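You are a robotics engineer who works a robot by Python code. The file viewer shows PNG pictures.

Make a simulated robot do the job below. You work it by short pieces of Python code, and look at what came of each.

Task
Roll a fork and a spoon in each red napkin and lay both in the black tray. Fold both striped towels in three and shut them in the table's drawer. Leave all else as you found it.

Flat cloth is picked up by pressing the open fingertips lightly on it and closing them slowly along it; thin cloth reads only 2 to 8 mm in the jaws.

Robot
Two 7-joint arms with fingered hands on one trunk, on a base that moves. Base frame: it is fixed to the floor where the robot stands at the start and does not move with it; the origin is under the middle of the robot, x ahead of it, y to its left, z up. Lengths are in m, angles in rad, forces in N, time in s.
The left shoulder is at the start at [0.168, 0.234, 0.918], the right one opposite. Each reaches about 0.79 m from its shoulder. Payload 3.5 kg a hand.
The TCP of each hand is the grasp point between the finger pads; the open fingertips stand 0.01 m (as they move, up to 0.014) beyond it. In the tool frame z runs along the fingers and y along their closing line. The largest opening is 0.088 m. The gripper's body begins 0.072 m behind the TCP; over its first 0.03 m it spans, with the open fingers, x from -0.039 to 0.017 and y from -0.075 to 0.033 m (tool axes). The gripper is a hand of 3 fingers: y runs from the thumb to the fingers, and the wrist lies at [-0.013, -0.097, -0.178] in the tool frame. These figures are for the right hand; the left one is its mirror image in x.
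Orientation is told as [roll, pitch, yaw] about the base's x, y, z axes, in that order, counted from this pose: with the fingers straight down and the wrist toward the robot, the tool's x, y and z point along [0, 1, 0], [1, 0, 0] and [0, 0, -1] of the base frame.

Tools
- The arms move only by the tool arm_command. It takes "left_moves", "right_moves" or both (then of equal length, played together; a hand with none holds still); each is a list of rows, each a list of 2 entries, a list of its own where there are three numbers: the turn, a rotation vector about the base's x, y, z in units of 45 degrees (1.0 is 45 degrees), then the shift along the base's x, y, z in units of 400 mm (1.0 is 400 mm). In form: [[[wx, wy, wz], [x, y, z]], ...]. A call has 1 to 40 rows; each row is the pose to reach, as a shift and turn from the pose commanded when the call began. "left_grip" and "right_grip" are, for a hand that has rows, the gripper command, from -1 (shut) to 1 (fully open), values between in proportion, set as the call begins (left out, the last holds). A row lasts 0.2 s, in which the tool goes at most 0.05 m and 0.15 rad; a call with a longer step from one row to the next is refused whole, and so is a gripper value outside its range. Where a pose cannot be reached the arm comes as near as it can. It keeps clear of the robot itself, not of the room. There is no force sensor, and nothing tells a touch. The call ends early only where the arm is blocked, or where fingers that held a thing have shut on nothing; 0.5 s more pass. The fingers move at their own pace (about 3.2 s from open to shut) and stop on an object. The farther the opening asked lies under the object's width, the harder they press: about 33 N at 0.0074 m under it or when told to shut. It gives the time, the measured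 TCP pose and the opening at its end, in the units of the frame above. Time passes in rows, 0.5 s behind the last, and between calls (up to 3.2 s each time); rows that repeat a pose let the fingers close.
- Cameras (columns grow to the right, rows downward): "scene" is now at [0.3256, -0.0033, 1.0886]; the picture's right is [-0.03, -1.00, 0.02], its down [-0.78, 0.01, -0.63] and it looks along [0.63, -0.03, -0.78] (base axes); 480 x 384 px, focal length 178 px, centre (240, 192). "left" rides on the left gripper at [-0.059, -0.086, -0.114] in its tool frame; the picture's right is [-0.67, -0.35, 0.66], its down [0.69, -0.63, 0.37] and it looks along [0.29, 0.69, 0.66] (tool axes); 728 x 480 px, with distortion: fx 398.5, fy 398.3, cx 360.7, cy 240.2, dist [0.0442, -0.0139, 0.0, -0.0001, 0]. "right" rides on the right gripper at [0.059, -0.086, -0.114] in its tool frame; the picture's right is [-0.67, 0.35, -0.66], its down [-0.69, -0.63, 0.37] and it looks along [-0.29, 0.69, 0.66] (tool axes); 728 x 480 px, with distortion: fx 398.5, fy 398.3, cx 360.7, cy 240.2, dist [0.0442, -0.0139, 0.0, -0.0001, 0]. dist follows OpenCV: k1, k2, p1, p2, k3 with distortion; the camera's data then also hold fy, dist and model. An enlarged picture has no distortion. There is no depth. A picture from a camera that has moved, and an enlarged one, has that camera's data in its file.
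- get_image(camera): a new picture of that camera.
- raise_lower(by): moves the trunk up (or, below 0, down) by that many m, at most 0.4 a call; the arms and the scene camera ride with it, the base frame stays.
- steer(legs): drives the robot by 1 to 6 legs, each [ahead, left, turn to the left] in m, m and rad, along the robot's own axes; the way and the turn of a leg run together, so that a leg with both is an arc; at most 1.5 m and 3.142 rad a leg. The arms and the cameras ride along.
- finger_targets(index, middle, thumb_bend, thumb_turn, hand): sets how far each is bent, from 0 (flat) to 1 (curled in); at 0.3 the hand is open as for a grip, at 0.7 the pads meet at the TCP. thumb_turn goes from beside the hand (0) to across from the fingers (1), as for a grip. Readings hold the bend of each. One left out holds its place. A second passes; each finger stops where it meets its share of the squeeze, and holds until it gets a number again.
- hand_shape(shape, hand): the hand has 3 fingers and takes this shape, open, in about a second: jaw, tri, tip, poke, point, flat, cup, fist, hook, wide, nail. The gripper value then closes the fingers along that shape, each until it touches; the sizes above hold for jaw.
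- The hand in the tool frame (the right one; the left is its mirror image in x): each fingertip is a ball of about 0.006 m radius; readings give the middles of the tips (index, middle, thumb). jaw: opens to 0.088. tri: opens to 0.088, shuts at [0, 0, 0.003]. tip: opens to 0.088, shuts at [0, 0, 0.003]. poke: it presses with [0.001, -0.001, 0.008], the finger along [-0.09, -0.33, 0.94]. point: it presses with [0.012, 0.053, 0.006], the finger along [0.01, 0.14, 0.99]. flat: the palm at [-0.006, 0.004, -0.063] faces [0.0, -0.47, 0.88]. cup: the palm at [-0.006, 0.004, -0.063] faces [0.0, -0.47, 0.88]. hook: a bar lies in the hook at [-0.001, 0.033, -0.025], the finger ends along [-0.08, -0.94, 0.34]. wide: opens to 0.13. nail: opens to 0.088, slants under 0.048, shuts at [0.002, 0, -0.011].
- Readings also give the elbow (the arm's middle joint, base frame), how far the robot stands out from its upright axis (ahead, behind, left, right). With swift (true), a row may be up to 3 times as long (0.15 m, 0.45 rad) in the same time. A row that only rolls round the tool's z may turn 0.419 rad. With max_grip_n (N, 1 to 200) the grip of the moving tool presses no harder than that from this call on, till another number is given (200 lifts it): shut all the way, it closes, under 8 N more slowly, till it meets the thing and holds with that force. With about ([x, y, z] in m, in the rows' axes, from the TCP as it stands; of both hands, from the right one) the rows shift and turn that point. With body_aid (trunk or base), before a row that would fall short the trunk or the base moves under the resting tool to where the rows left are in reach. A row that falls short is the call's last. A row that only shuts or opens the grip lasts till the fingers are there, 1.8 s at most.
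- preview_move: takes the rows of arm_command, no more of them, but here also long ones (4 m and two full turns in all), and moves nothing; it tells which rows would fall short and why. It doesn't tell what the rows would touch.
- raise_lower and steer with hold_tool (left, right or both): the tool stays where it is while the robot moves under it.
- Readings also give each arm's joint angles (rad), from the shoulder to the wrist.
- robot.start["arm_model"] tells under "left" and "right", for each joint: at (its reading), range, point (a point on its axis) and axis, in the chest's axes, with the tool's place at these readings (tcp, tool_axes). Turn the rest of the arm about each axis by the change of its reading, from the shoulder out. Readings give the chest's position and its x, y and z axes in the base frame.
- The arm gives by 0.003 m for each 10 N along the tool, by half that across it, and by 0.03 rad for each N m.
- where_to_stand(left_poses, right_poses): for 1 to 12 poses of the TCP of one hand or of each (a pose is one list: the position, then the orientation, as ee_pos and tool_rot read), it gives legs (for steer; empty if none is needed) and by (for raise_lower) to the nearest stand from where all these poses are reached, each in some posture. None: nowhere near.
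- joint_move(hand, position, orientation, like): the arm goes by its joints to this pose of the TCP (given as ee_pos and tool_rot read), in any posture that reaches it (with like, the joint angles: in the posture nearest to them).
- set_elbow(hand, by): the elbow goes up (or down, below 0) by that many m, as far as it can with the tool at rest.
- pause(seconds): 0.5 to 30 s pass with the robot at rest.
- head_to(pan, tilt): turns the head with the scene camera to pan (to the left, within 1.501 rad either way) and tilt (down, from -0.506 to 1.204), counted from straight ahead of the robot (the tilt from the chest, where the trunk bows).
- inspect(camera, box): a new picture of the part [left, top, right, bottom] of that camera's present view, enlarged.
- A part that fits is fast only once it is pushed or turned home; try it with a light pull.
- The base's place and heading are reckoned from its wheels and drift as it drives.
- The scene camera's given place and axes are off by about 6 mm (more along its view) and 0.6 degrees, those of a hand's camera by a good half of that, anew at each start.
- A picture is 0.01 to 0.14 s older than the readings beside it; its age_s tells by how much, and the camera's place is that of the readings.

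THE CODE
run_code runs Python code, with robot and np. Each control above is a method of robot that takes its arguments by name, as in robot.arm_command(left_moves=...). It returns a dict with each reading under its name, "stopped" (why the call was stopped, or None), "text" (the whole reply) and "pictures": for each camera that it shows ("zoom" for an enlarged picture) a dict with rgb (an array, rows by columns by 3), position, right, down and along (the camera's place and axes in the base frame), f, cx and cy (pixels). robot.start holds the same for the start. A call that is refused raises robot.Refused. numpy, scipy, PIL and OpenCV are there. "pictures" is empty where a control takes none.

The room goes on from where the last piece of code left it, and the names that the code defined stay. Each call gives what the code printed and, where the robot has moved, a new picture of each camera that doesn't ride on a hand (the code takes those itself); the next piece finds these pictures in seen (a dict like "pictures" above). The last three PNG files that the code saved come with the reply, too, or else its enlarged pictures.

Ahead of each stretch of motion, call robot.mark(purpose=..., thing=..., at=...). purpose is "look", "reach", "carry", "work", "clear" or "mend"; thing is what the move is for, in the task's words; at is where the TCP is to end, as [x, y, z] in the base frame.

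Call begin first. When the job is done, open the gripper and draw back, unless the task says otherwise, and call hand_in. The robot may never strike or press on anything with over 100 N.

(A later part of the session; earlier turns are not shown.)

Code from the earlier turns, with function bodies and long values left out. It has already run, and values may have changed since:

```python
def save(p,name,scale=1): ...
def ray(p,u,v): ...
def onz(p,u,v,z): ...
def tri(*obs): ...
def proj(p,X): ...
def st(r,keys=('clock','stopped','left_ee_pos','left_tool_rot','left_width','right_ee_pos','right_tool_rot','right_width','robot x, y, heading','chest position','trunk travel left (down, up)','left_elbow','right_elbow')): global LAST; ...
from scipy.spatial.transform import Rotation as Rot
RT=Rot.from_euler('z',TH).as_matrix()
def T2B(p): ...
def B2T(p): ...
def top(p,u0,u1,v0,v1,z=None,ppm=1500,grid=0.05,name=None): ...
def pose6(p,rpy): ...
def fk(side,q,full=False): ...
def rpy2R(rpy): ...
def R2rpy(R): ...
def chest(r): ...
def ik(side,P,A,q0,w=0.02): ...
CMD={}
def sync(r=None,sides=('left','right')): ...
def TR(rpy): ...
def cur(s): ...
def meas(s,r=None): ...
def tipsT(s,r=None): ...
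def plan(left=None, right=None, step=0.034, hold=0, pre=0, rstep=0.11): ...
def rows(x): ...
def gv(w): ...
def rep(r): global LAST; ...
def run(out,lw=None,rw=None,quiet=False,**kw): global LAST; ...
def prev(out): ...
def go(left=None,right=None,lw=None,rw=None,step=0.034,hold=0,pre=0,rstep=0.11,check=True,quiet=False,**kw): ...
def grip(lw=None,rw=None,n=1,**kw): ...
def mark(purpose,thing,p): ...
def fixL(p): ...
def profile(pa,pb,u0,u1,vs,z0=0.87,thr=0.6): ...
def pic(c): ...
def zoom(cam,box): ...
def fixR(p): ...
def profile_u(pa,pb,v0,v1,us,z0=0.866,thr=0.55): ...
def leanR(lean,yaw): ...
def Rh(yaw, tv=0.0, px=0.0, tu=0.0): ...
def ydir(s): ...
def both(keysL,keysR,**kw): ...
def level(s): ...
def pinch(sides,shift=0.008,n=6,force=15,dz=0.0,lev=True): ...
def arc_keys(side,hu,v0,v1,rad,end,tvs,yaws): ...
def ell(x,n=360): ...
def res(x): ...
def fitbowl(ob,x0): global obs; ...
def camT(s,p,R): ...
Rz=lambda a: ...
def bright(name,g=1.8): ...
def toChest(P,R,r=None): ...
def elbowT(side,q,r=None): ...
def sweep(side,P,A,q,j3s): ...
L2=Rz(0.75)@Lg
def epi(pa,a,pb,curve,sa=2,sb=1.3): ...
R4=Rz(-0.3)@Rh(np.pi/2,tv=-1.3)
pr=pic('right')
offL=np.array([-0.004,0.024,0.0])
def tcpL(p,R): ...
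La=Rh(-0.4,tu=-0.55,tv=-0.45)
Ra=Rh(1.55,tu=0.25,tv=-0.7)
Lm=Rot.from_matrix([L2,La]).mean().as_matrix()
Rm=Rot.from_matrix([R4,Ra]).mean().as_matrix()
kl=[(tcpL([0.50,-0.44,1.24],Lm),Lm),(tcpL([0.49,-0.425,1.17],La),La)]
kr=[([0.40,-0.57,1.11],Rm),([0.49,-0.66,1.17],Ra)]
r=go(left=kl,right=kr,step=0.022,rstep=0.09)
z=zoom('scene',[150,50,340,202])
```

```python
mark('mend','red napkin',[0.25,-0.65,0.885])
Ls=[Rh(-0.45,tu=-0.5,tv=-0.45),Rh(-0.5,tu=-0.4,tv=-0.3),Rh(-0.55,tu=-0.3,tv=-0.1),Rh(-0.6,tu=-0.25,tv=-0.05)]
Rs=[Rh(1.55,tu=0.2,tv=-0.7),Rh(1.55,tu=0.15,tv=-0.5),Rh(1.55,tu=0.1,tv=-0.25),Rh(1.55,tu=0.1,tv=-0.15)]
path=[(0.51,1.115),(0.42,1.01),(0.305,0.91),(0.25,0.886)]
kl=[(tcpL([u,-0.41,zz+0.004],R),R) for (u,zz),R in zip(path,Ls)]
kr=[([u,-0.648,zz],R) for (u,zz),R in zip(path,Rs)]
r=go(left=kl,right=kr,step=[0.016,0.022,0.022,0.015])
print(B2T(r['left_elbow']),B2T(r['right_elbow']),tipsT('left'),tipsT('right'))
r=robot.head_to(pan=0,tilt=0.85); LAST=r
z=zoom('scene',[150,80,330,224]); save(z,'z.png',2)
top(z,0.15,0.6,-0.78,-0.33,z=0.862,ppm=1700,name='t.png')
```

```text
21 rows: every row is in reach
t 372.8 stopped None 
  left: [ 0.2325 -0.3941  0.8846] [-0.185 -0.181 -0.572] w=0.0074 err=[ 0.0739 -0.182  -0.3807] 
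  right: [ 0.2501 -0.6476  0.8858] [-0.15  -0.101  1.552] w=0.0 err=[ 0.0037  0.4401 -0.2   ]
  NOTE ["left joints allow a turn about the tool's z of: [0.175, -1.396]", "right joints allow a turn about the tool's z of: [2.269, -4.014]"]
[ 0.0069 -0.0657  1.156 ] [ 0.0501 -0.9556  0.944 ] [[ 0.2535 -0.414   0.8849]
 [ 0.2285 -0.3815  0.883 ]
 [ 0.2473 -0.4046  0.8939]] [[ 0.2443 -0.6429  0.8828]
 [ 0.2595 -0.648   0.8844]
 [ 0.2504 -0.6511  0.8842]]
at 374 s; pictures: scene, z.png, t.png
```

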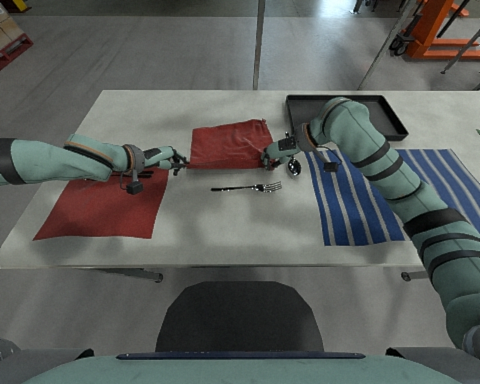

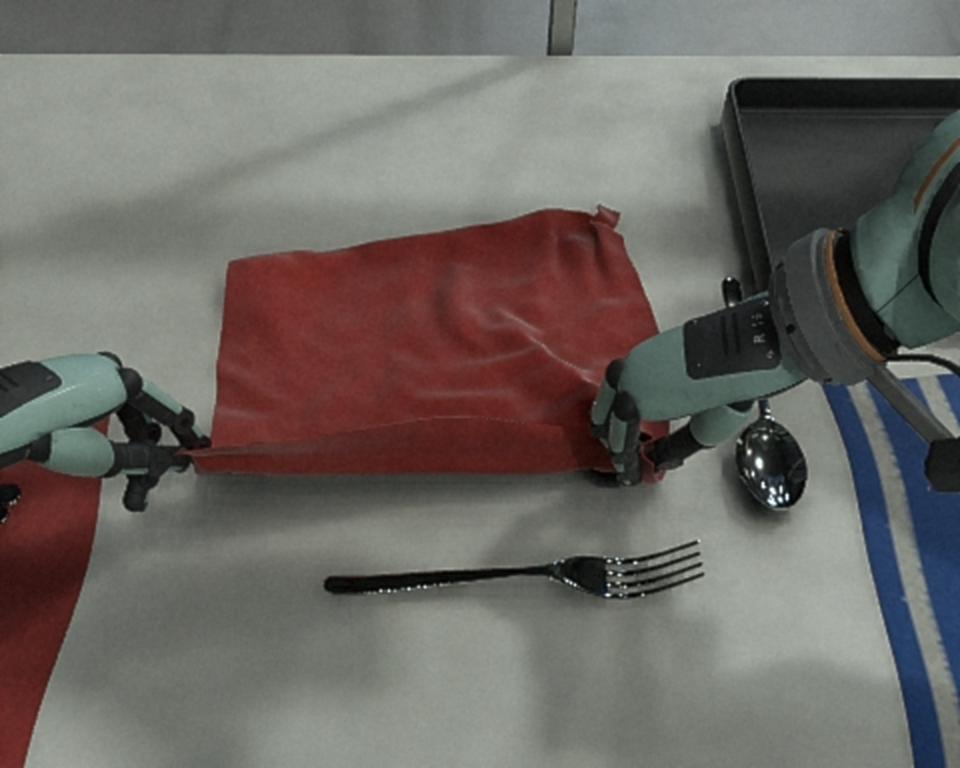

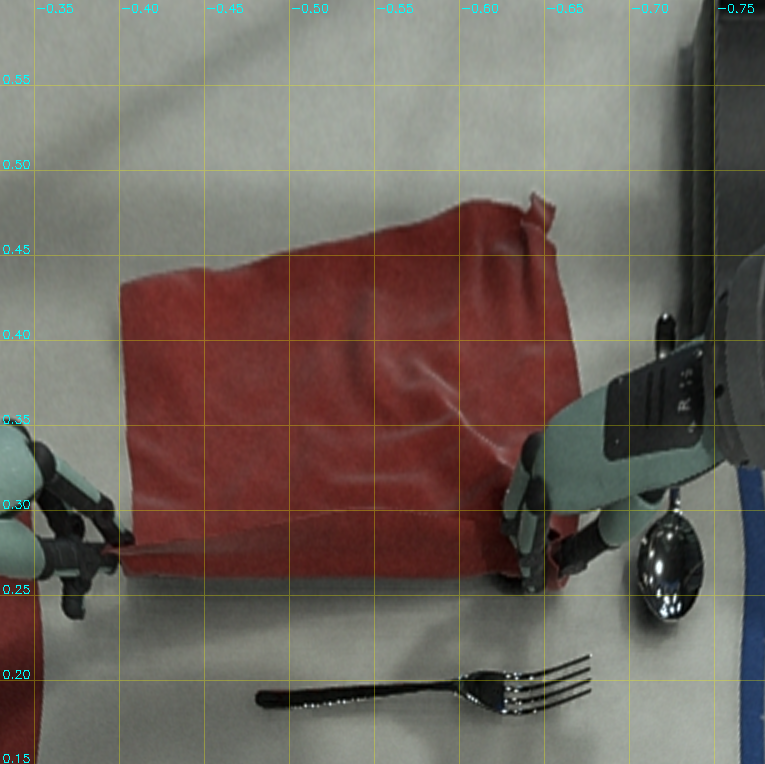

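```python
mark('mend','red napkin',[0.55,-0.655,1.17])
Ls=[Rh(-0.5,tu=-0.35,tv=-0.2),Rh(-0.45,tu=-0.5,tv=-0.45),Rh(-0.4,tu=-0.5,tv=-0.6)]
Rs=[Rh(1.55,tu=0.12,tv=-0.35),Rh(1.55,tu=0.2,tv=-0.7),Rh(1.5,tu=0.2,tv=-0.85)]
path=[(0.33,0.98),(0.47,1.13),(0.55,1.17)]
kl=[(tcpL([u,-0.403,zz+0.002],R),R) for (u,zz),R in zip(path,Ls)]
kr=[([u,-0.653,zz],R) for (u,zz),R in zip(path,Rs)]
r=go(left=kl,right=kr,step=[0.03,0.03,0.02])
print(B2T(r['left_elbow']),B2T(r['right_elbow']),r['left_joint angles'])
```

```text
16 rows: every row is in reach
t 376.6 stopped stopped in row 12 (left hand): the held thing left the tool; the commanded pose is now the measured one 
  left: [ 0.4492 -0.3951  1.1135] [-0.332 -0.574 -0.239] w=0.0 err=[-83.4811  -7.5536 -42.0711] 
  right: [ 0.4662 -0.6525  1.1261] [-0.689 -0.208  1.555] w=0.0 err=[-83.2885  -9.1169 -43.9   ]
  NOTE ["left joints allow a turn about the tool's z of: [0.0, -2.269]", "right joints allow a turn about the tool's z of: [2.967, -0.698]", 'stopped in row 12 (left hand): the held thing left the tool; the commanded pose is now the measured one']
Traceback (most recent call last):
  File "code159", line 8, in <module>
    r=go(left=kl,right=kr,step=[0.03,0.03,0.02])
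  File "code15", line 67, in go
    if r['stopped']: raise RuntimeError('stopped: '+str(r['stopped']))
                     ^^^^^^^^^^^^^^^^^^^^^^^^^^^^^^^^^^^^^^^^^^^^^^^^^
RuntimeError: stopped: stopped in row 12 (left hand): the held thing left the tool; the commanded pose is now the measured one
at 377 s; pictures: scene
```

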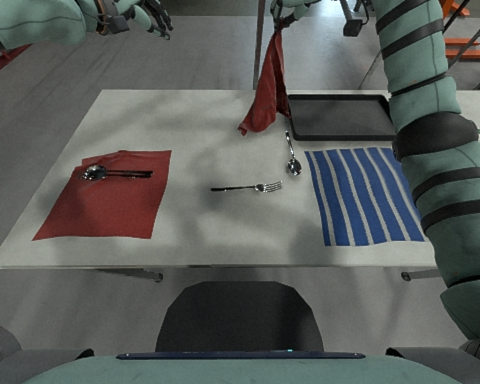

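```python
z=zoom('scene',[165,0,315,120]); save(z,'z.png',2)
pl=pic('left'); save(pl,'l.png',1)
pr=pic('right'); save(pr,'r.png',1)
```

```text
at 379 s; pictures: z.png, l.png, r.png
```

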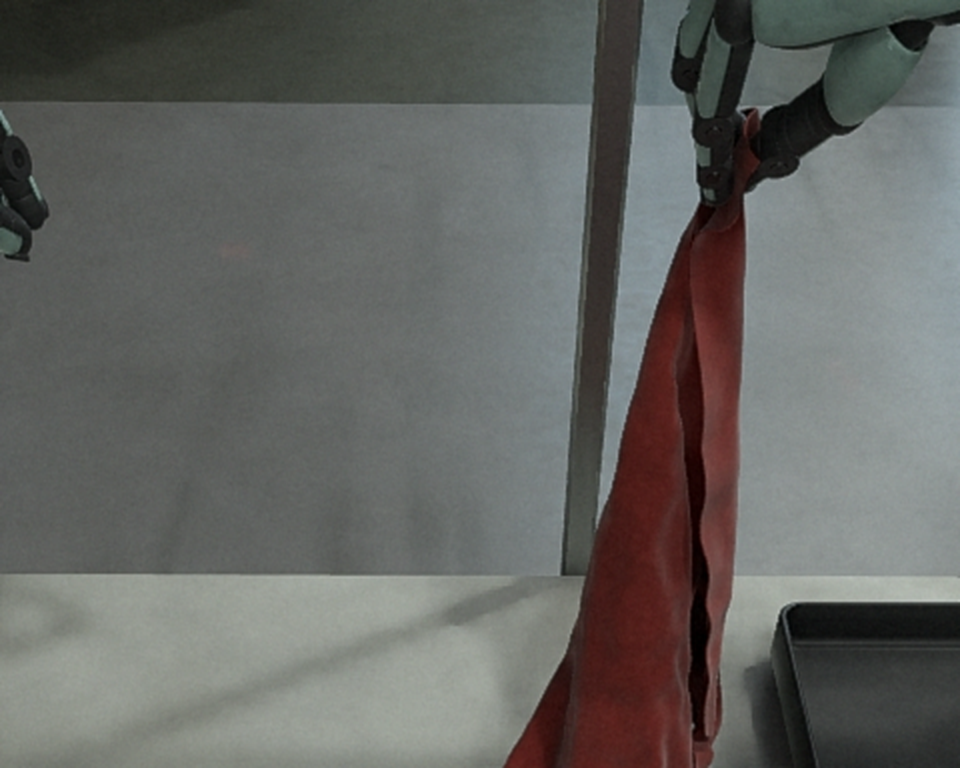

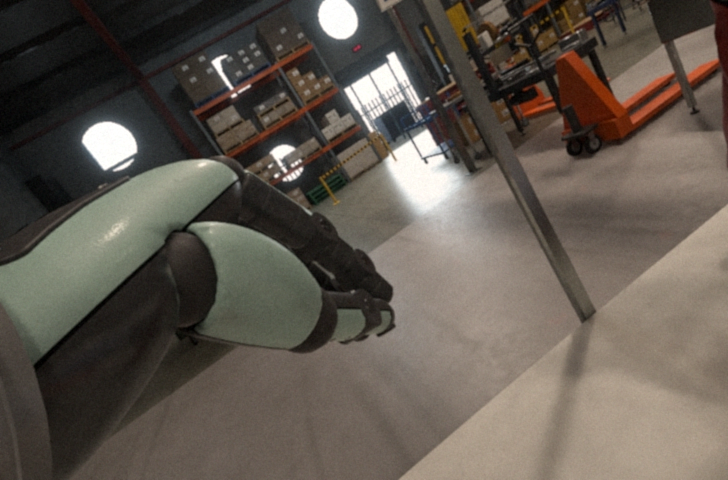

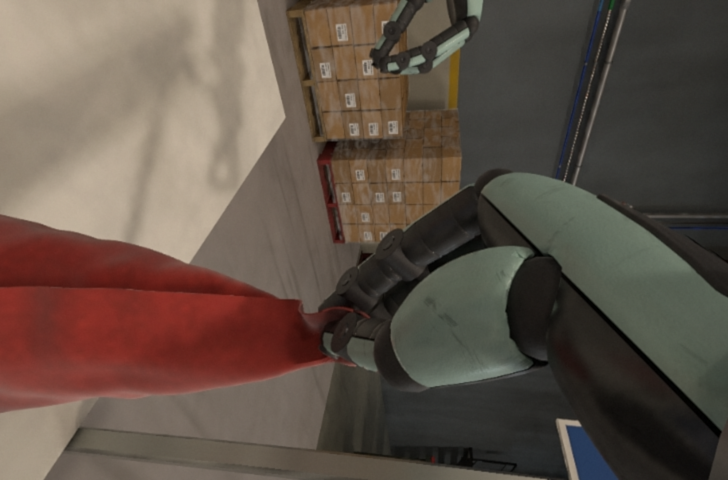

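```python
z=zoom('scene',[215,80,315,160]); save(z,'z.png',2); bright('z.png',1.3)
```

```text
at 382 s; pictures: z.png
```

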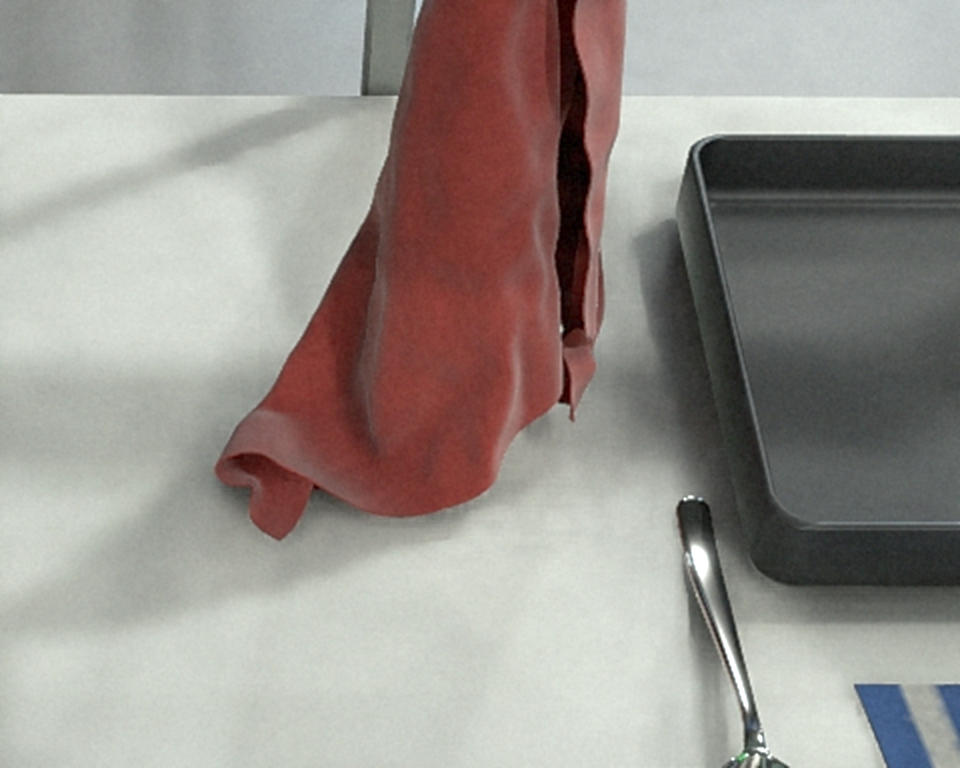

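```python
Rcur=CMD['right'][1]
R5=Rz(-1.0)@Rcur
mark('mend','red napkin',[0.47,-0.62,1.26])
La=Rh(-0.2,tu=-0.8,tv=-0.5)
r=go(right=[([0.47,-0.64,1.22],Rz(-0.3)@Rcur),([0.47,-0.62,1.26],R5)],left=[([0.40,-0.41,1.09],Rh(-0.3,tu=-0.65,tv=-0.5)),([0.35,-0.44,1.07],La)],lw=0.05,step=0.02,rstep=0.07)
print(B2T(r['left_elbow']),B2T(r['right_elbow']),r['left_joint angles'],r['right_joint angles'])
r=robot.head_to(pan=0,tilt=0.6); LAST=r
```

```text
15 rows: every row is in reach
t 386.3 stopped None 
  left: [ 0.3489 -0.4405  1.0702] [-0.806 -0.494  0.227] w=0.0476 err=[-1.0685 -0.6606  0.2   ] 
  right: [ 0.4694 -0.6198  1.2599] [-0.689 -0.208  0.557] w=0.0 err=[-0.6303  0.0808 -0.1   ]
  NOTE ["left joints allow a turn about the tool's z of: [5.76, -0.873]", "right joints allow a turn about the tool's z of: [1.047, -0.524]"]
[ 0.0418 -0.0859  1.128 ] [ 0.1378 -0.7623  1.216 ] [1.393, 1.323, -1.063, 2.178, 0.59, -0.93, 2.332] [2.019, 0.408, -0.651, 0.869, 1.084, -1.759, 0.469]
at 388 s; pictures: scene
```

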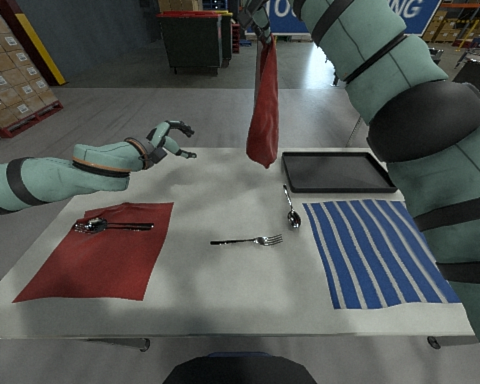

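```python
z=zoom('scene',[190,60,320,164]); pl=pic('left')
save(z,'z.png',2); bright('z.png',1.4); save(pl,'l.png',1.3); bright('l.png',1.4)
```

```text
at 389 s; pictures: z.png, l.png
```

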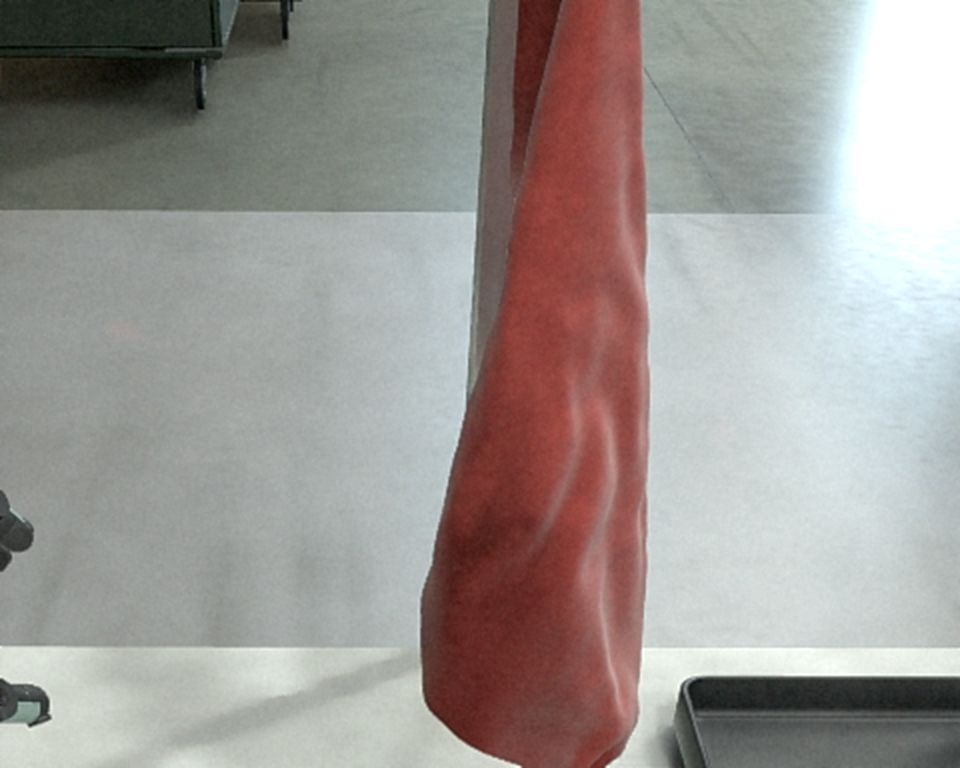

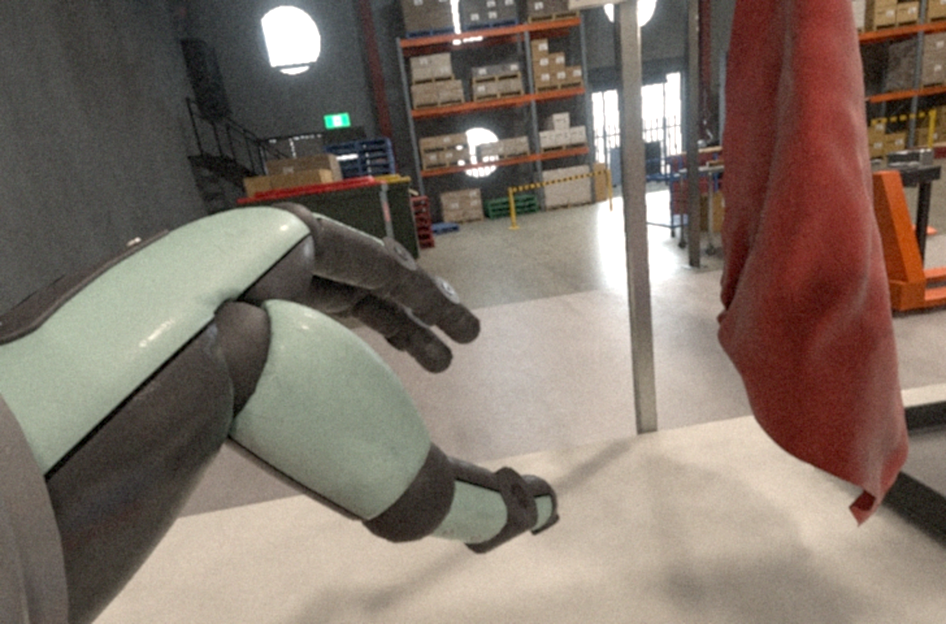

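```python
R6=Rz(1.6)@R5
mark('mend','red napkin',[0.40,-0.62,1.27])
P,A=toChest(T2B([0.40,-0.62,1.27]),R6); qq,e1,e2=ik('right',P,A,np.array(LAST['right_joint angles'])); print(qq.round(2),e1,elbowT('right',qq))
r=go(right=[([0.41,-0.63,1.27],R6)],rstep=0.08)
print(B2T(r['right_elbow']),r['right_joint angles'])
```

```text
[ 2.12  0.45  0.2   0.2   1.98 -2.22 -1.03] 0.003160235462667753 [ 0.1214 -0.7852  1.2584]
20 rows: right hand would fall short: row 19, 20 (row 19: the arm is stretched; short by 0.001 m and 0.07 rad; no clear posture reaches the last pose from here; it does with the base 0.1 m ahead and 0.0 to the left; it does with the tool turned by [0.332, -0.384, -0.105] rad about the base axes; with body_aid the robot looks for a place from which the rows are in reach)
Traceback (most recent call last):
  File "code164", line 5, in <module>
    r=go(right=[([0.41,-0.63,1.27],R6)],rstep=0.08)
  File "code15", line 65, in go
    if check and not prev(out): raise RuntimeError('would fall short')
                                ^^^^^^^^^^^^^^^^^^^^^^^^^^^^^^^^^^^^^^
RuntimeError: would fall short
at 389 s; pictures: scene
```

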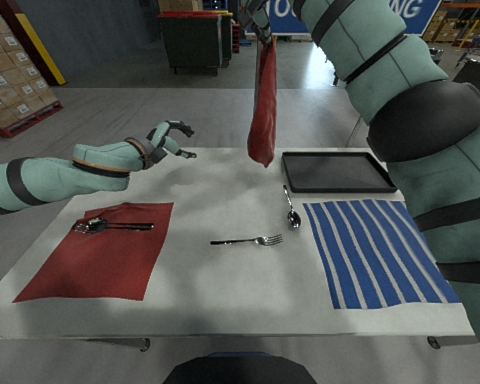

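```python
z=zoom('scene',[195,65,335,177]); pl=pic('left')
save(z,'z.png',2); bright('z.png',1.4); save(pl,'l.png',1.3); bright('l.png',1.4)
```

```text
at 390 s; pictures: z.png, l.png
```

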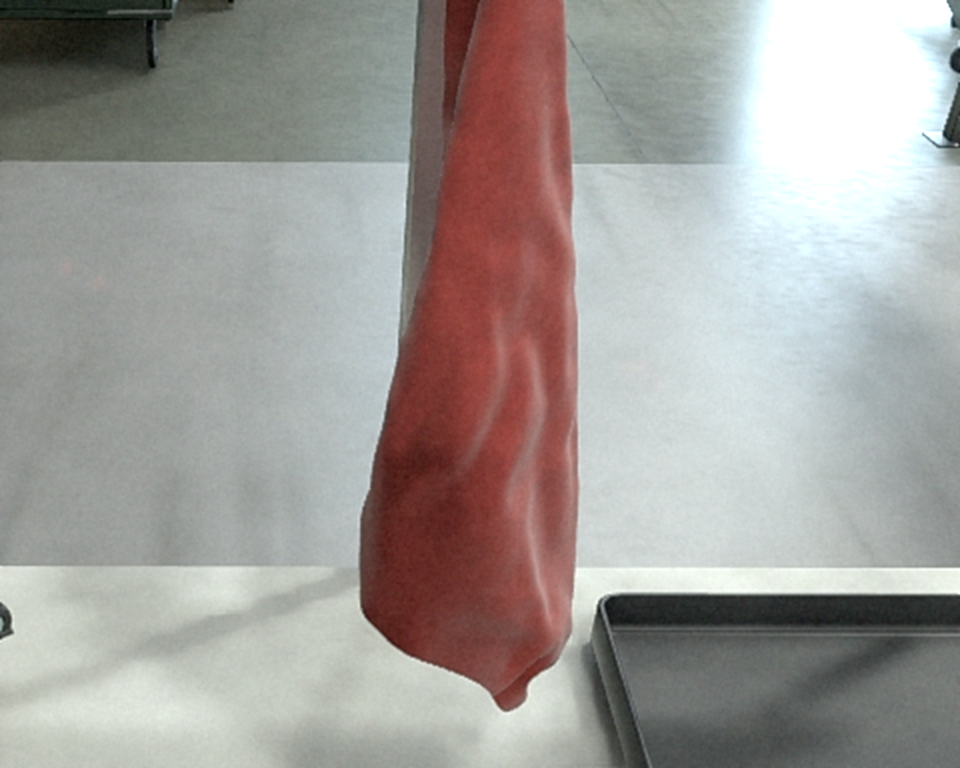

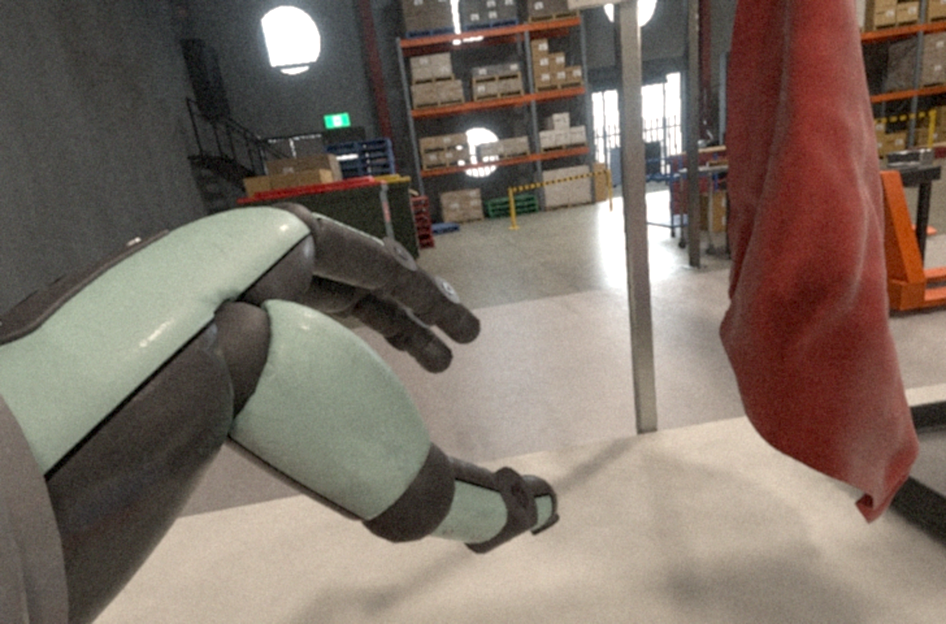

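```python
R6=Rz(1.8)@R5
for Pg in ([0.34,-0.64,1.25],[0.36,-0.66,1.25]):
    P,A=toChest(T2B(Pg),R6); qq,e1,e2=ik('right',P,A,np.array(LAST['right_joint angles'])); print(qq.round(2),e1,elbowT('right',qq))
Pg=[0.335,-0.635,1.25]
mark('mend','red napkin',Pg)
r=go(right=[(Pg,R6)],left=[([0.30,-0.44,1.07],Rh(-0.3,tu=-0.9,tv=-0.1))],rstep=0.08)
print(B2T(r['right_elbow']),r['right_joint angles'],B2T(r['left_elbow']),r['left_joint angles'])
r=robot.pause(seconds=1.5); LAST=r
z=zoom('scene',[195,55,355,183]); pl=pic('left')
save(z,'z.png',2); bright('z.png',1.4); save(pl,'l.png',1.3); bright('l.png',1.4)
```

```text
[ 1.82  0.52 -0.03  0.79  2.67 -2.5  -0.59] 2.777581004994091e-05 [ 0.1475 -0.8261  1.1751]
[ 1.92  0.52  0.04  0.53  2.64 -2.64 -0.65] 4.457821416057011e-05 [ 0.1407 -0.8187  1.2058]
23 rows: every row is in reach
t 395.6 stopped None 
  left: [ 0.2998 -0.441   1.0704] [-0.864 -0.298 -0.115] w=0.0476 err=[-0.0988 -1.0233  0.4   ] 
  right: [ 0.3344 -0.6364  1.2495] [-0.686 -0.209  2.355] w=0.0 err=[-0.4432 -1.4275 -0.5   ]
  NOTE ["left joints allow a turn about the tool's z of: [6.283, -2.094]", "right joints allow a turn about the tool's z of: [3.84, -0.175]"]
[ 0.144  -0.8486  1.175 ] [1.801, 0.611, -0.222, 0.883, 2.74, -2.309, -0.684] [ 0.0025 -0.0692  1.182 ] [1.653, 1.524, -1.384, 2.126, 1.148, -0.264, 1.648]
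at 397 s; pictures: scene, z.png, l.png
```

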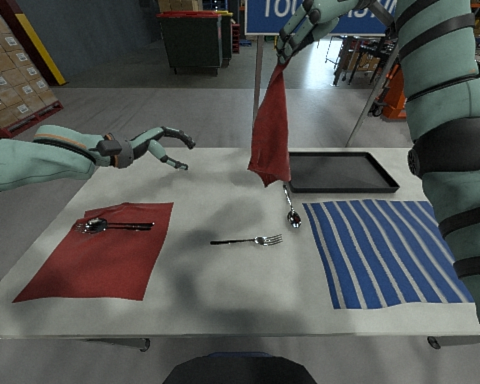

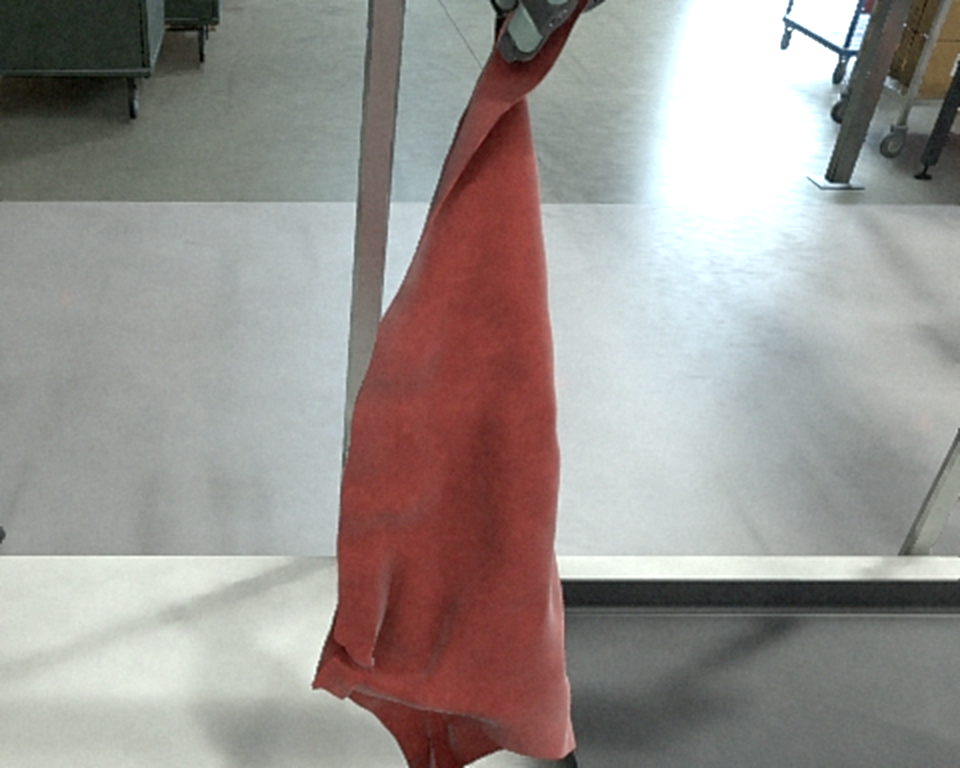

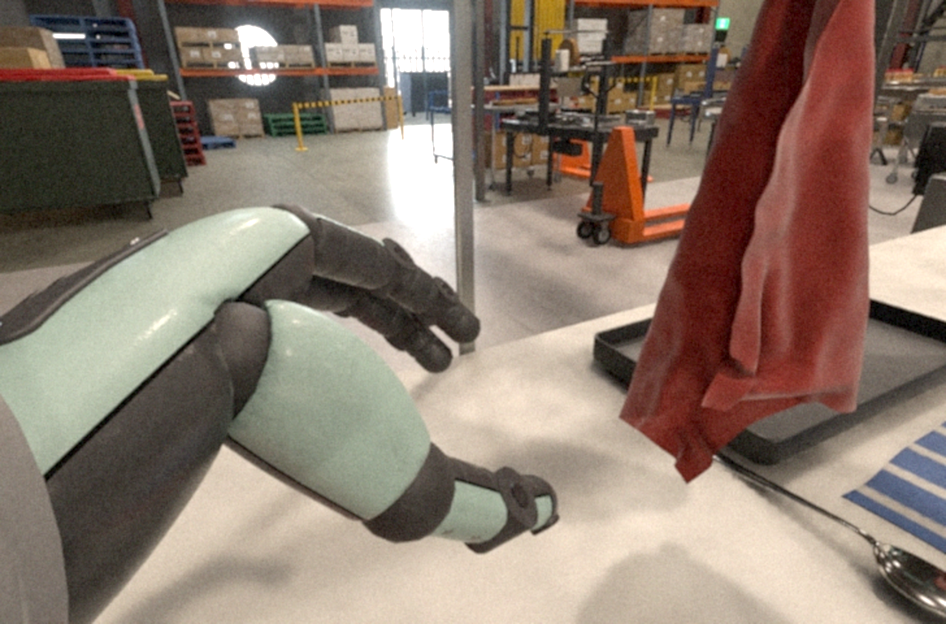

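```python
plf=fixL(pl); pr_=tipsT('right').mean(0)
for n,a,b in [('C0',(313,687),(702,404)),('c0b',(345,698),(727,410)),('knot',(372,665),(757,375)),('edge',(335,640),(729,352)),('rb',(573,752),(853,410))]:
    t=tri((z,a[0]/2,a[1]/2),(plf,b[0]/1.3,b[1]/1.3)); q=B2T(t[0]); print(n,q,t[1],np.linalg.norm(q-pr_))
o,d=ray(plf,620/1.3,417/1.3)
for s_ in np.arange(0.26,0.42,0.02): q=B2T(o+s_*d); print(q.round(3),np.linalg.norm(q-pr_).round(3),proj(z,(o+s_*d)[None])[0]*2)
zl=zoom('left',[460,220,680,390]); save(zl,'l.png',1.3); bright('l.png',1.5)
```

```text
C0 [ 0.3274 -0.581   1.0055] [0.0018, 0.0018] 0.24799885347434458
c0b [ 0.3237 -0.5951  1.0008] [0.0007, 0.0007] 0.2502333747938089
knot [ 0.3195 -0.6053  1.0214] [0.0001, 0.0001] 0.22869727794919575
edge [ 0.3244 -0.5894  1.0337] [0.0022, 0.0022] 0.21884095061778194
rb [ 0.3162 -0.7007  0.972 ] [0.0013, 0.0013] 0.28444814992890644
[ 0.335 -0.534  1.011] 0.257 [207.7597 662.0056]
[ 0.347 -0.546  1.   ] 0.263 [235.5544 666.6331]
[ 0.358 -0.558  0.989] 0.271 [261.5878 670.9673]
[ 0.369 -0.57   0.977] 0.28 [286.022  675.0353]
[ 0.381 -0.582  0.966] 0.29 [309.     678.8609]
[ 0.392 -0.594  0.955] 0.301 [330.6483 682.465 ]
[ 0.403 -0.606  0.943] 0.313 [351.079  685.8665]
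[ 0.415 -0.618  0.932] 0.326 [370.3921 689.0819]
at 397 s; pictures: l.png
```

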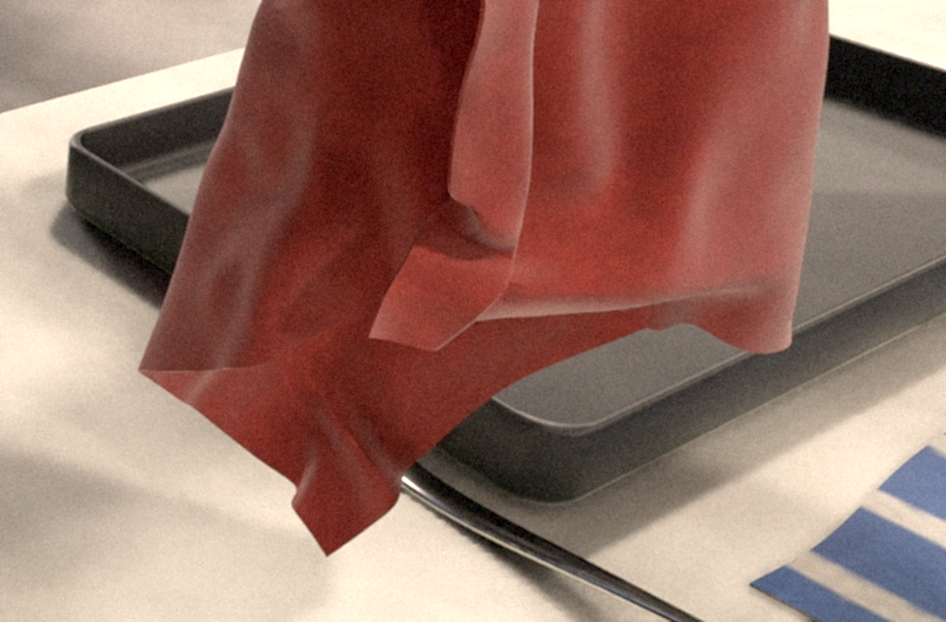

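```python
H=Rz(0.15)@Rh(0,tu=-0.9); zax=(RT.T@H)[:,2]
Pg=np.array([0.322,-0.598,1.016])
P,A=toChest(T2B(Pg),H); qq,e1,e2=ik('left',P,A,np.array(LAST['left_joint angles'])); print(qq.round(2),e1,elbowT('left',qq))
mark('mend','red napkin',Pg)
r=go(left=[(Pg-zax*0.05,H),(Pg,H)],lw=0.036,step=[0.025,0.014])
print(B2T(r['left_elbow']),r['left_joint angles'],tipsT('left'))
z=zoom('scene',[215,135,295,199]); pl=pic('left')
save(z,'z.png',2); bright('z.png',1.4); save(pl,'l.png',1.3); bright('l.png',1.4)
```

```text
[ 1.67  0.92 -1.32  1.95  0.97 -0.97  2.53] 2.6154102280119647e-05 [ 0.1266 -0.1909  1.1362]
9 rows: every row is in reach
t 400.0 stopped None 
  left: [ 0.3217 -0.5992  1.0158] [-0.901  0.002  0.149] w=0.0367 err=[-0.1834 -1.1914 -0.2   ] 
  right: [ 0.3343 -0.637   1.2498] [-0.686 -0.209  2.353] w=0.0 err=[-0.4432 -2.0275 -0.2   ]
  NOTE ["left joints allow a turn about the tool's z of: [6.283, -1.571]"]
[ 0.1264 -0.1903  1.137 ] [1.667, 0.922, -1.306, 1.977, 0.972, -0.99, 2.548] [[ 0.3462 -0.6008  1.0177]
 [ 0.3443 -0.5916  1.0062]
 [ 0.2975 -0.6047  1.0147]]
at 400 s; pictures: scene, z.png, l.png
```

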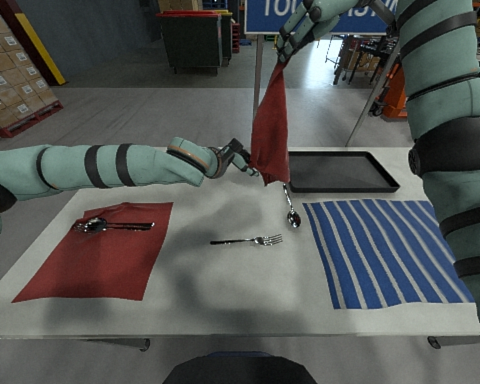

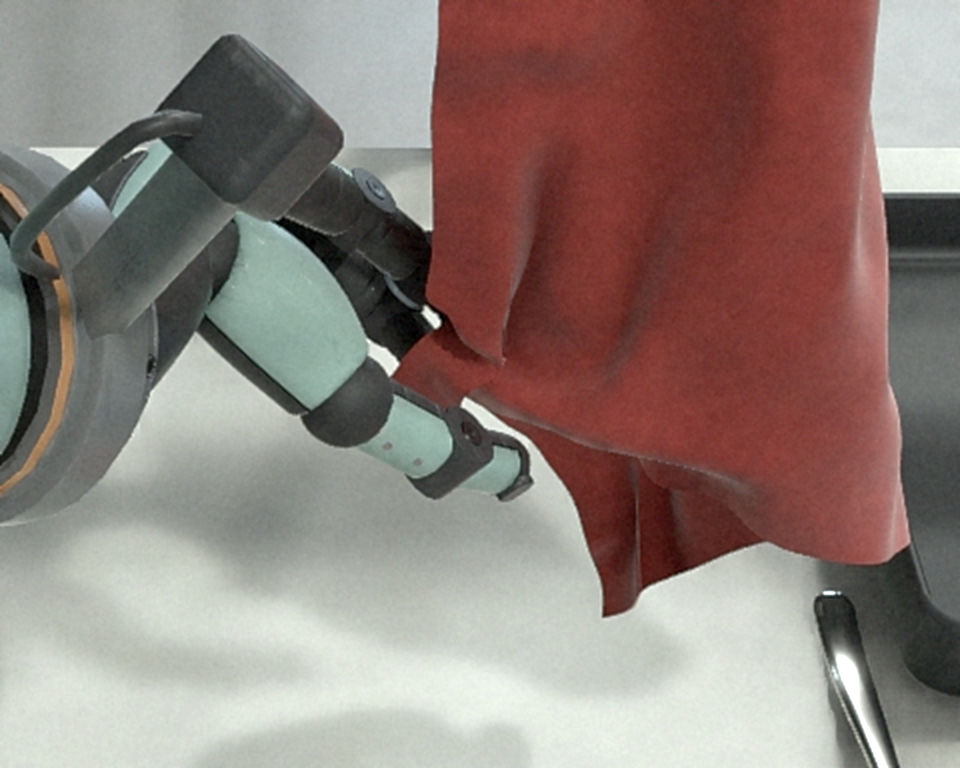

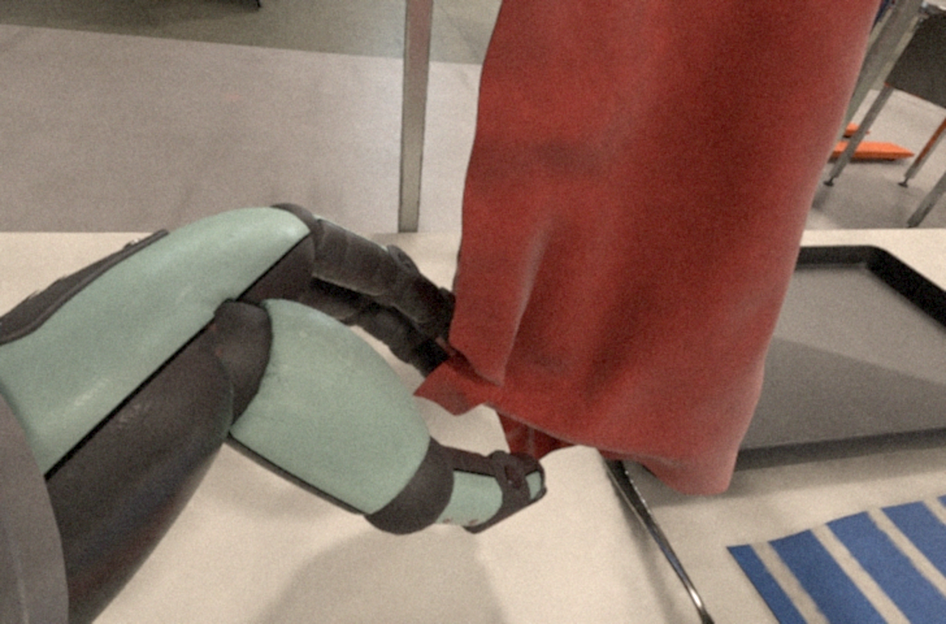

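```python
r=run({'left':np.zeros((9,6))},lw=0,max_grip_n=25,quiet=True)
print(r['left_fingertips'],r['left_bend'],r['left_width'])
pl=pic('left'); save(pl,'l.png',1.3); bright('l.png',1.4)
```

```text
[[-0.0061, 0.0015, 0.0039], [0.0085, -0.0032, 0.0019], [0.0001, -0.0048, 0.0031]] [0.7, 0.73, 0.7, 1.0] 0.0
at 405 s; pictures: scene, l.png
```

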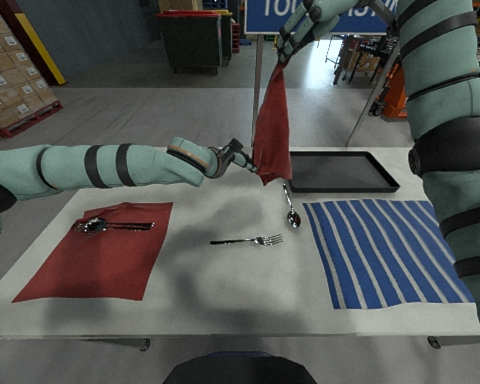

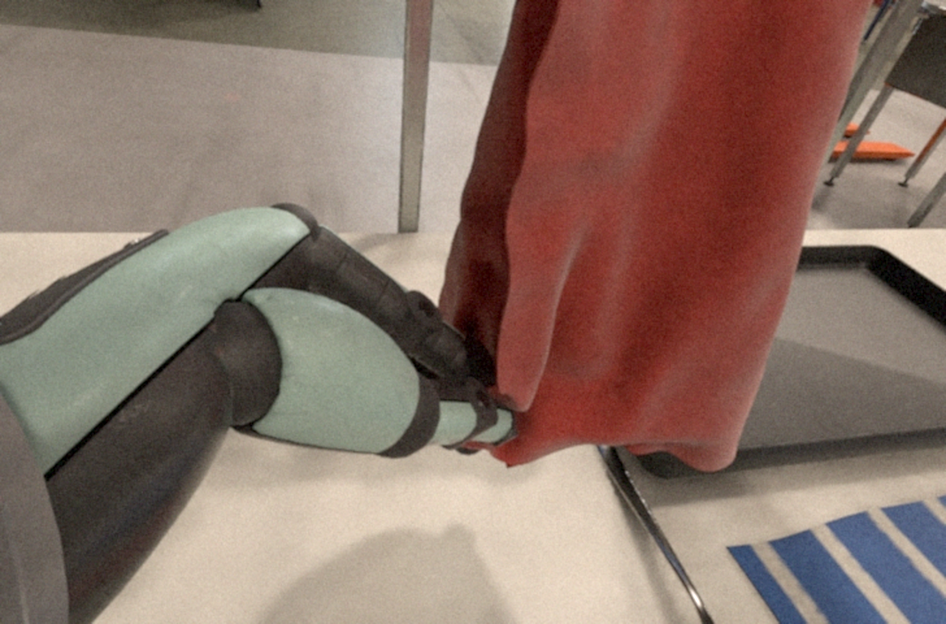

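```python
La=Rh(-0.25,tu=-0.3,tv=-0.6); Ra=Rh(0.35,tu=0.25,tv=-0.6)
Lm=Rot.from_matrix([H,La]).mean().as_matrix(); Rm=Rot.from_matrix([R6,Ra]).mean().as_matrix()
mark('mend','red napkin',[0.54,-0.643,1.17])
kl=[([0.42,-0.49,1.10],Lm),([0.54,-0.417,1.17],La)]
kr=[([0.43,-0.645,1.23],Rm),([0.54,-0.645,1.17],Ra)]
r=go(left=kl,right=kr,step=0.022,rstep=0.11)
print(B2T(r['left_elbow']),B2T(r['right_elbow']),r['left_joint angles'],r['right_joint angles'])
r=robot.pause(seconds=1.0); LAST=r
z=zoom('scene',[165,50,315,170]); save(z,'z.png',2); bright('z.png',1.4)
```

```text
18 rows: every row is in reach
t 409.7 stopped None 
  left: [ 0.5395 -0.4178  1.1698] [-0.188 -0.64  -0.097] w=0.0 err=[-0.3743 -0.8106 -0.2   ] 
  right: [ 0.5403 -0.6455  1.1695] [ 0.051 -0.641  0.257] w=0.0 err=[ 0.3634 -0.4166 -0.5   ]
  NOTE ["left joints allow a turn about the tool's z of: [0.0, -1.396]", "right joints allow a turn about the tool's z of: [1.222, -0.873]"]
[ 0.1166 -0.2051  1.214 ] [ 0.1535 -0.8276  1.096 ] [1.967, 0.953, -1.461, 1.175, 1.237, -0.635, 1.155] [1.588, 0.478, -0.354, 1.061, 0.878, -1.148, 0.637]
at 411 s; pictures: scene, z.png
```

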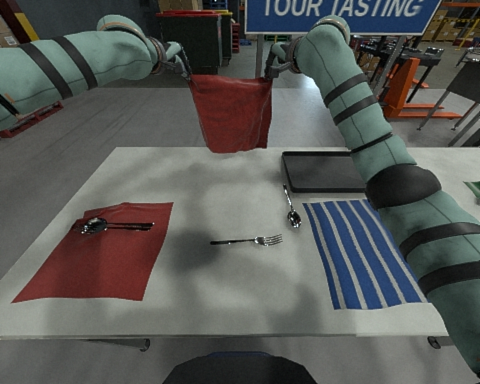

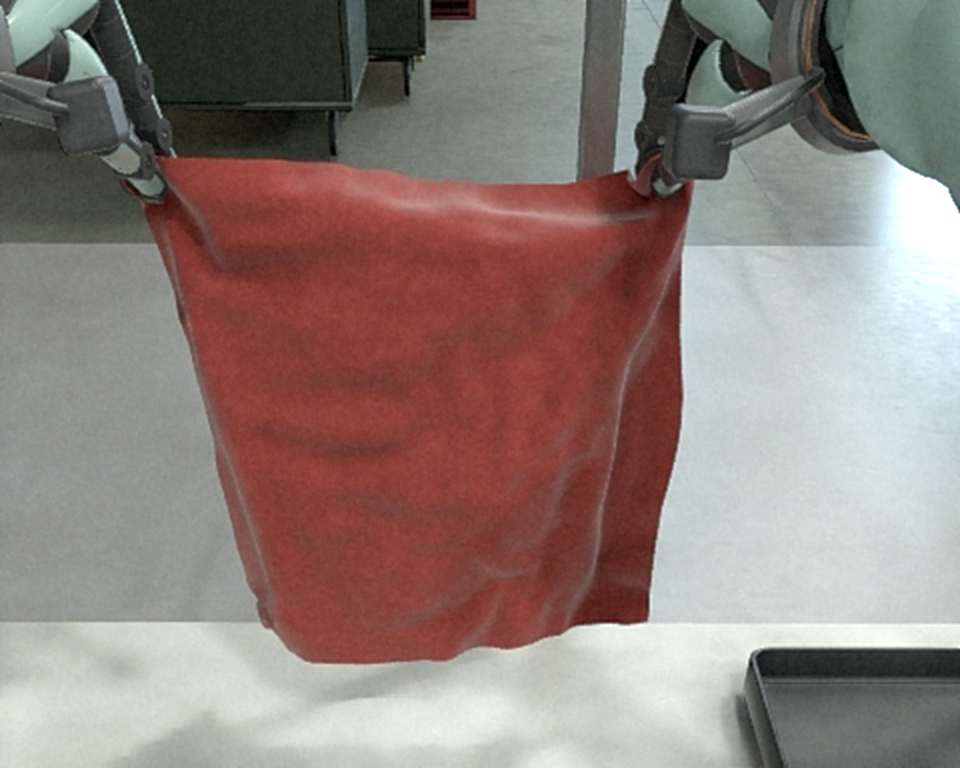

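```python
mark('mend','red napkin',[0.245,-0.647,0.884])
path=[(0.495,1.115),(0.41,1.025),(0.31,0.93),(0.245,0.884)]
tvs=[-0.6,-0.55,-0.45,-0.4]
kl=[([u,-0.415,zz],Rh(-0.3,tu=-0.25,tv=t)) for (u,zz),t in zip(path,tvs)]
kr=[([u,-0.647,zz],Rh(0.4,tu=0.2,tv=t)) for (u,zz),t in zip(path,tvs)]
P,A=toChest(T2B(kr[-1][0]),kr[-1][1]); qq,e1,e2=ik('right',P,A,np.array(LAST['right_joint angles'])); print(qq.round(2),e1,elbowT('right',qq))
r=go(left=kl,right=kr,step=[0.02,0.028,0.028,0.02])
print(B2T(r['left_elbow']),B2T(r['right_elbow']))
r=robot.head_to(pan=0,tilt=0.85); LAST=r
z=zoom('scene',[150,80,330,224]); save(z,'z.png',2)
top(z,0.15,0.6,-0.78,-0.33,z=0.862,ppm=1700,name='t.png')
```

```text
[ 0.52  0.53 -0.48  2.33  0.61 -1.53  1.04] 3.241583930460444e-05 [-0.0367 -0.9237  0.8496]
17 rows: every row is in reach
t 413.9 stopped stopped in row 12 (right hand): the arm was blocked; the commanded pose is now the measured one 
  left: [ 0.3724 -0.4151  0.9903] [-0.115 -0.565 -0.202] w=0.0 err=[126.6066  14.5529 106.3   ] 
  right: [ 0.3742 -0.6472  0.9935] [-0.009 -0.559  0.349] w=0.0 err=[128.3854  14.6205 109.5   ]
  NOTE ["left joints allow a turn about the tool's z of: [5.585, -1.047]", "right joints allow a turn about the tool's z of: [1.396, -4.887]", 'stopped in row 12 (right hand): the arm was blocked; the commanded pose is now the measured one']
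Traceback (most recent call last):
  File "code171", line 8, in <module>
    r=go(left=kl,right=kr,step=[0.02,0.028,0.028,0.02])
  File "code15", line 67, in go
    if r['stopped']: raise RuntimeError('stopped: '+str(r['stopped']))
                     ^^^^^^^^^^^^^^^^^^^^^^^^^^^^^^^^^^^^^^^^^^^^^^^^^
RuntimeError: stopped: stopped in row 12 (right hand): the arm was blocked; the commanded pose is now the measured one
at 414 s; pictures: scene
```

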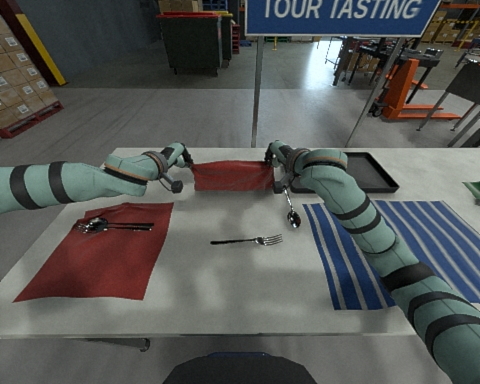

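```python
print(B2T(LAST['right_elbow']),LAST['right_joint angles'],B2T(LAST['left_elbow']),LAST['left_joint angles'])
def simq(side,x,every=1):
    q=np.array(LAST[side+'_joint angles']);P0,R0=CMD[side];o=[]
    for row in x[::every].tolist()+[x[-1].tolist()]:
        row=np.array(row)
        P,A=toChest(P0+row[3:],Rot.from_rotvec(row[:3]).as_matrix()@R0)
        q,e1,e2=ik(side,P,A,q); o.append(np.r_[elbowT(side,q),q,e1])
    return np.array(o)
def elbow_ok(out,verbose=True):
    ok=True
    for s,x in out.items():
        o=simq(s,x,2)
        # clearance of the elbow ball (r 0.065) over the table slab
        du=np.maximum(0,-o[:,0]); dz=np.maximum(0,o[:,2]-0.861)
        cl=np.hypot(du,dz)-0.065
        i=cl.argmin()
        if verbose or cl[i]<0.02: print(s,'elbow clearance',cl[i].round(3),'at',o[i,:3].round(3),'end q',o[-1,3:10].round(2),'min|j6|',np.abs(o[:,8]).min().round(2))
        if cl[i]<0.015: ok=False
    return ok
def go(left=None,right=None,lw=None,rw=None,step=0.034,hold=0,pre=0,rstep=0.11,check=True,quiet=False,elb=True,**kw):
    out=plan(left,right,step,hold,pre,rstep)
    if check and not prev(out): raise RuntimeError('would fall short')
    if elb and not elbow_ok(out,not quiet): raise RuntimeError('elbow too low')
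    r=run(out,lw,rw,quiet,**kw)
    if not quiet: print('  elbows',B2T(r['left_elbow']).round(3),B2T(r['right_elbow']).round(3))
    if r['stopped']: raise RuntimeError('stopped: '+str(r['stopped']))
    return r
z=zoom('scene',[280,170,480,330]); save(z,'z.png',2)
```

```text
[ 0.0682 -0.9033  0.925 ] [0.929, 0.541, -0.379, 1.979, 0.763, -1.459, 0.953] [ 0.0609 -0.1042  1.138 ] [1.525, 1.264, -1.344, 2.07, 0.602, -0.974, 1.847]
at 417 s; pictures: z.png
```

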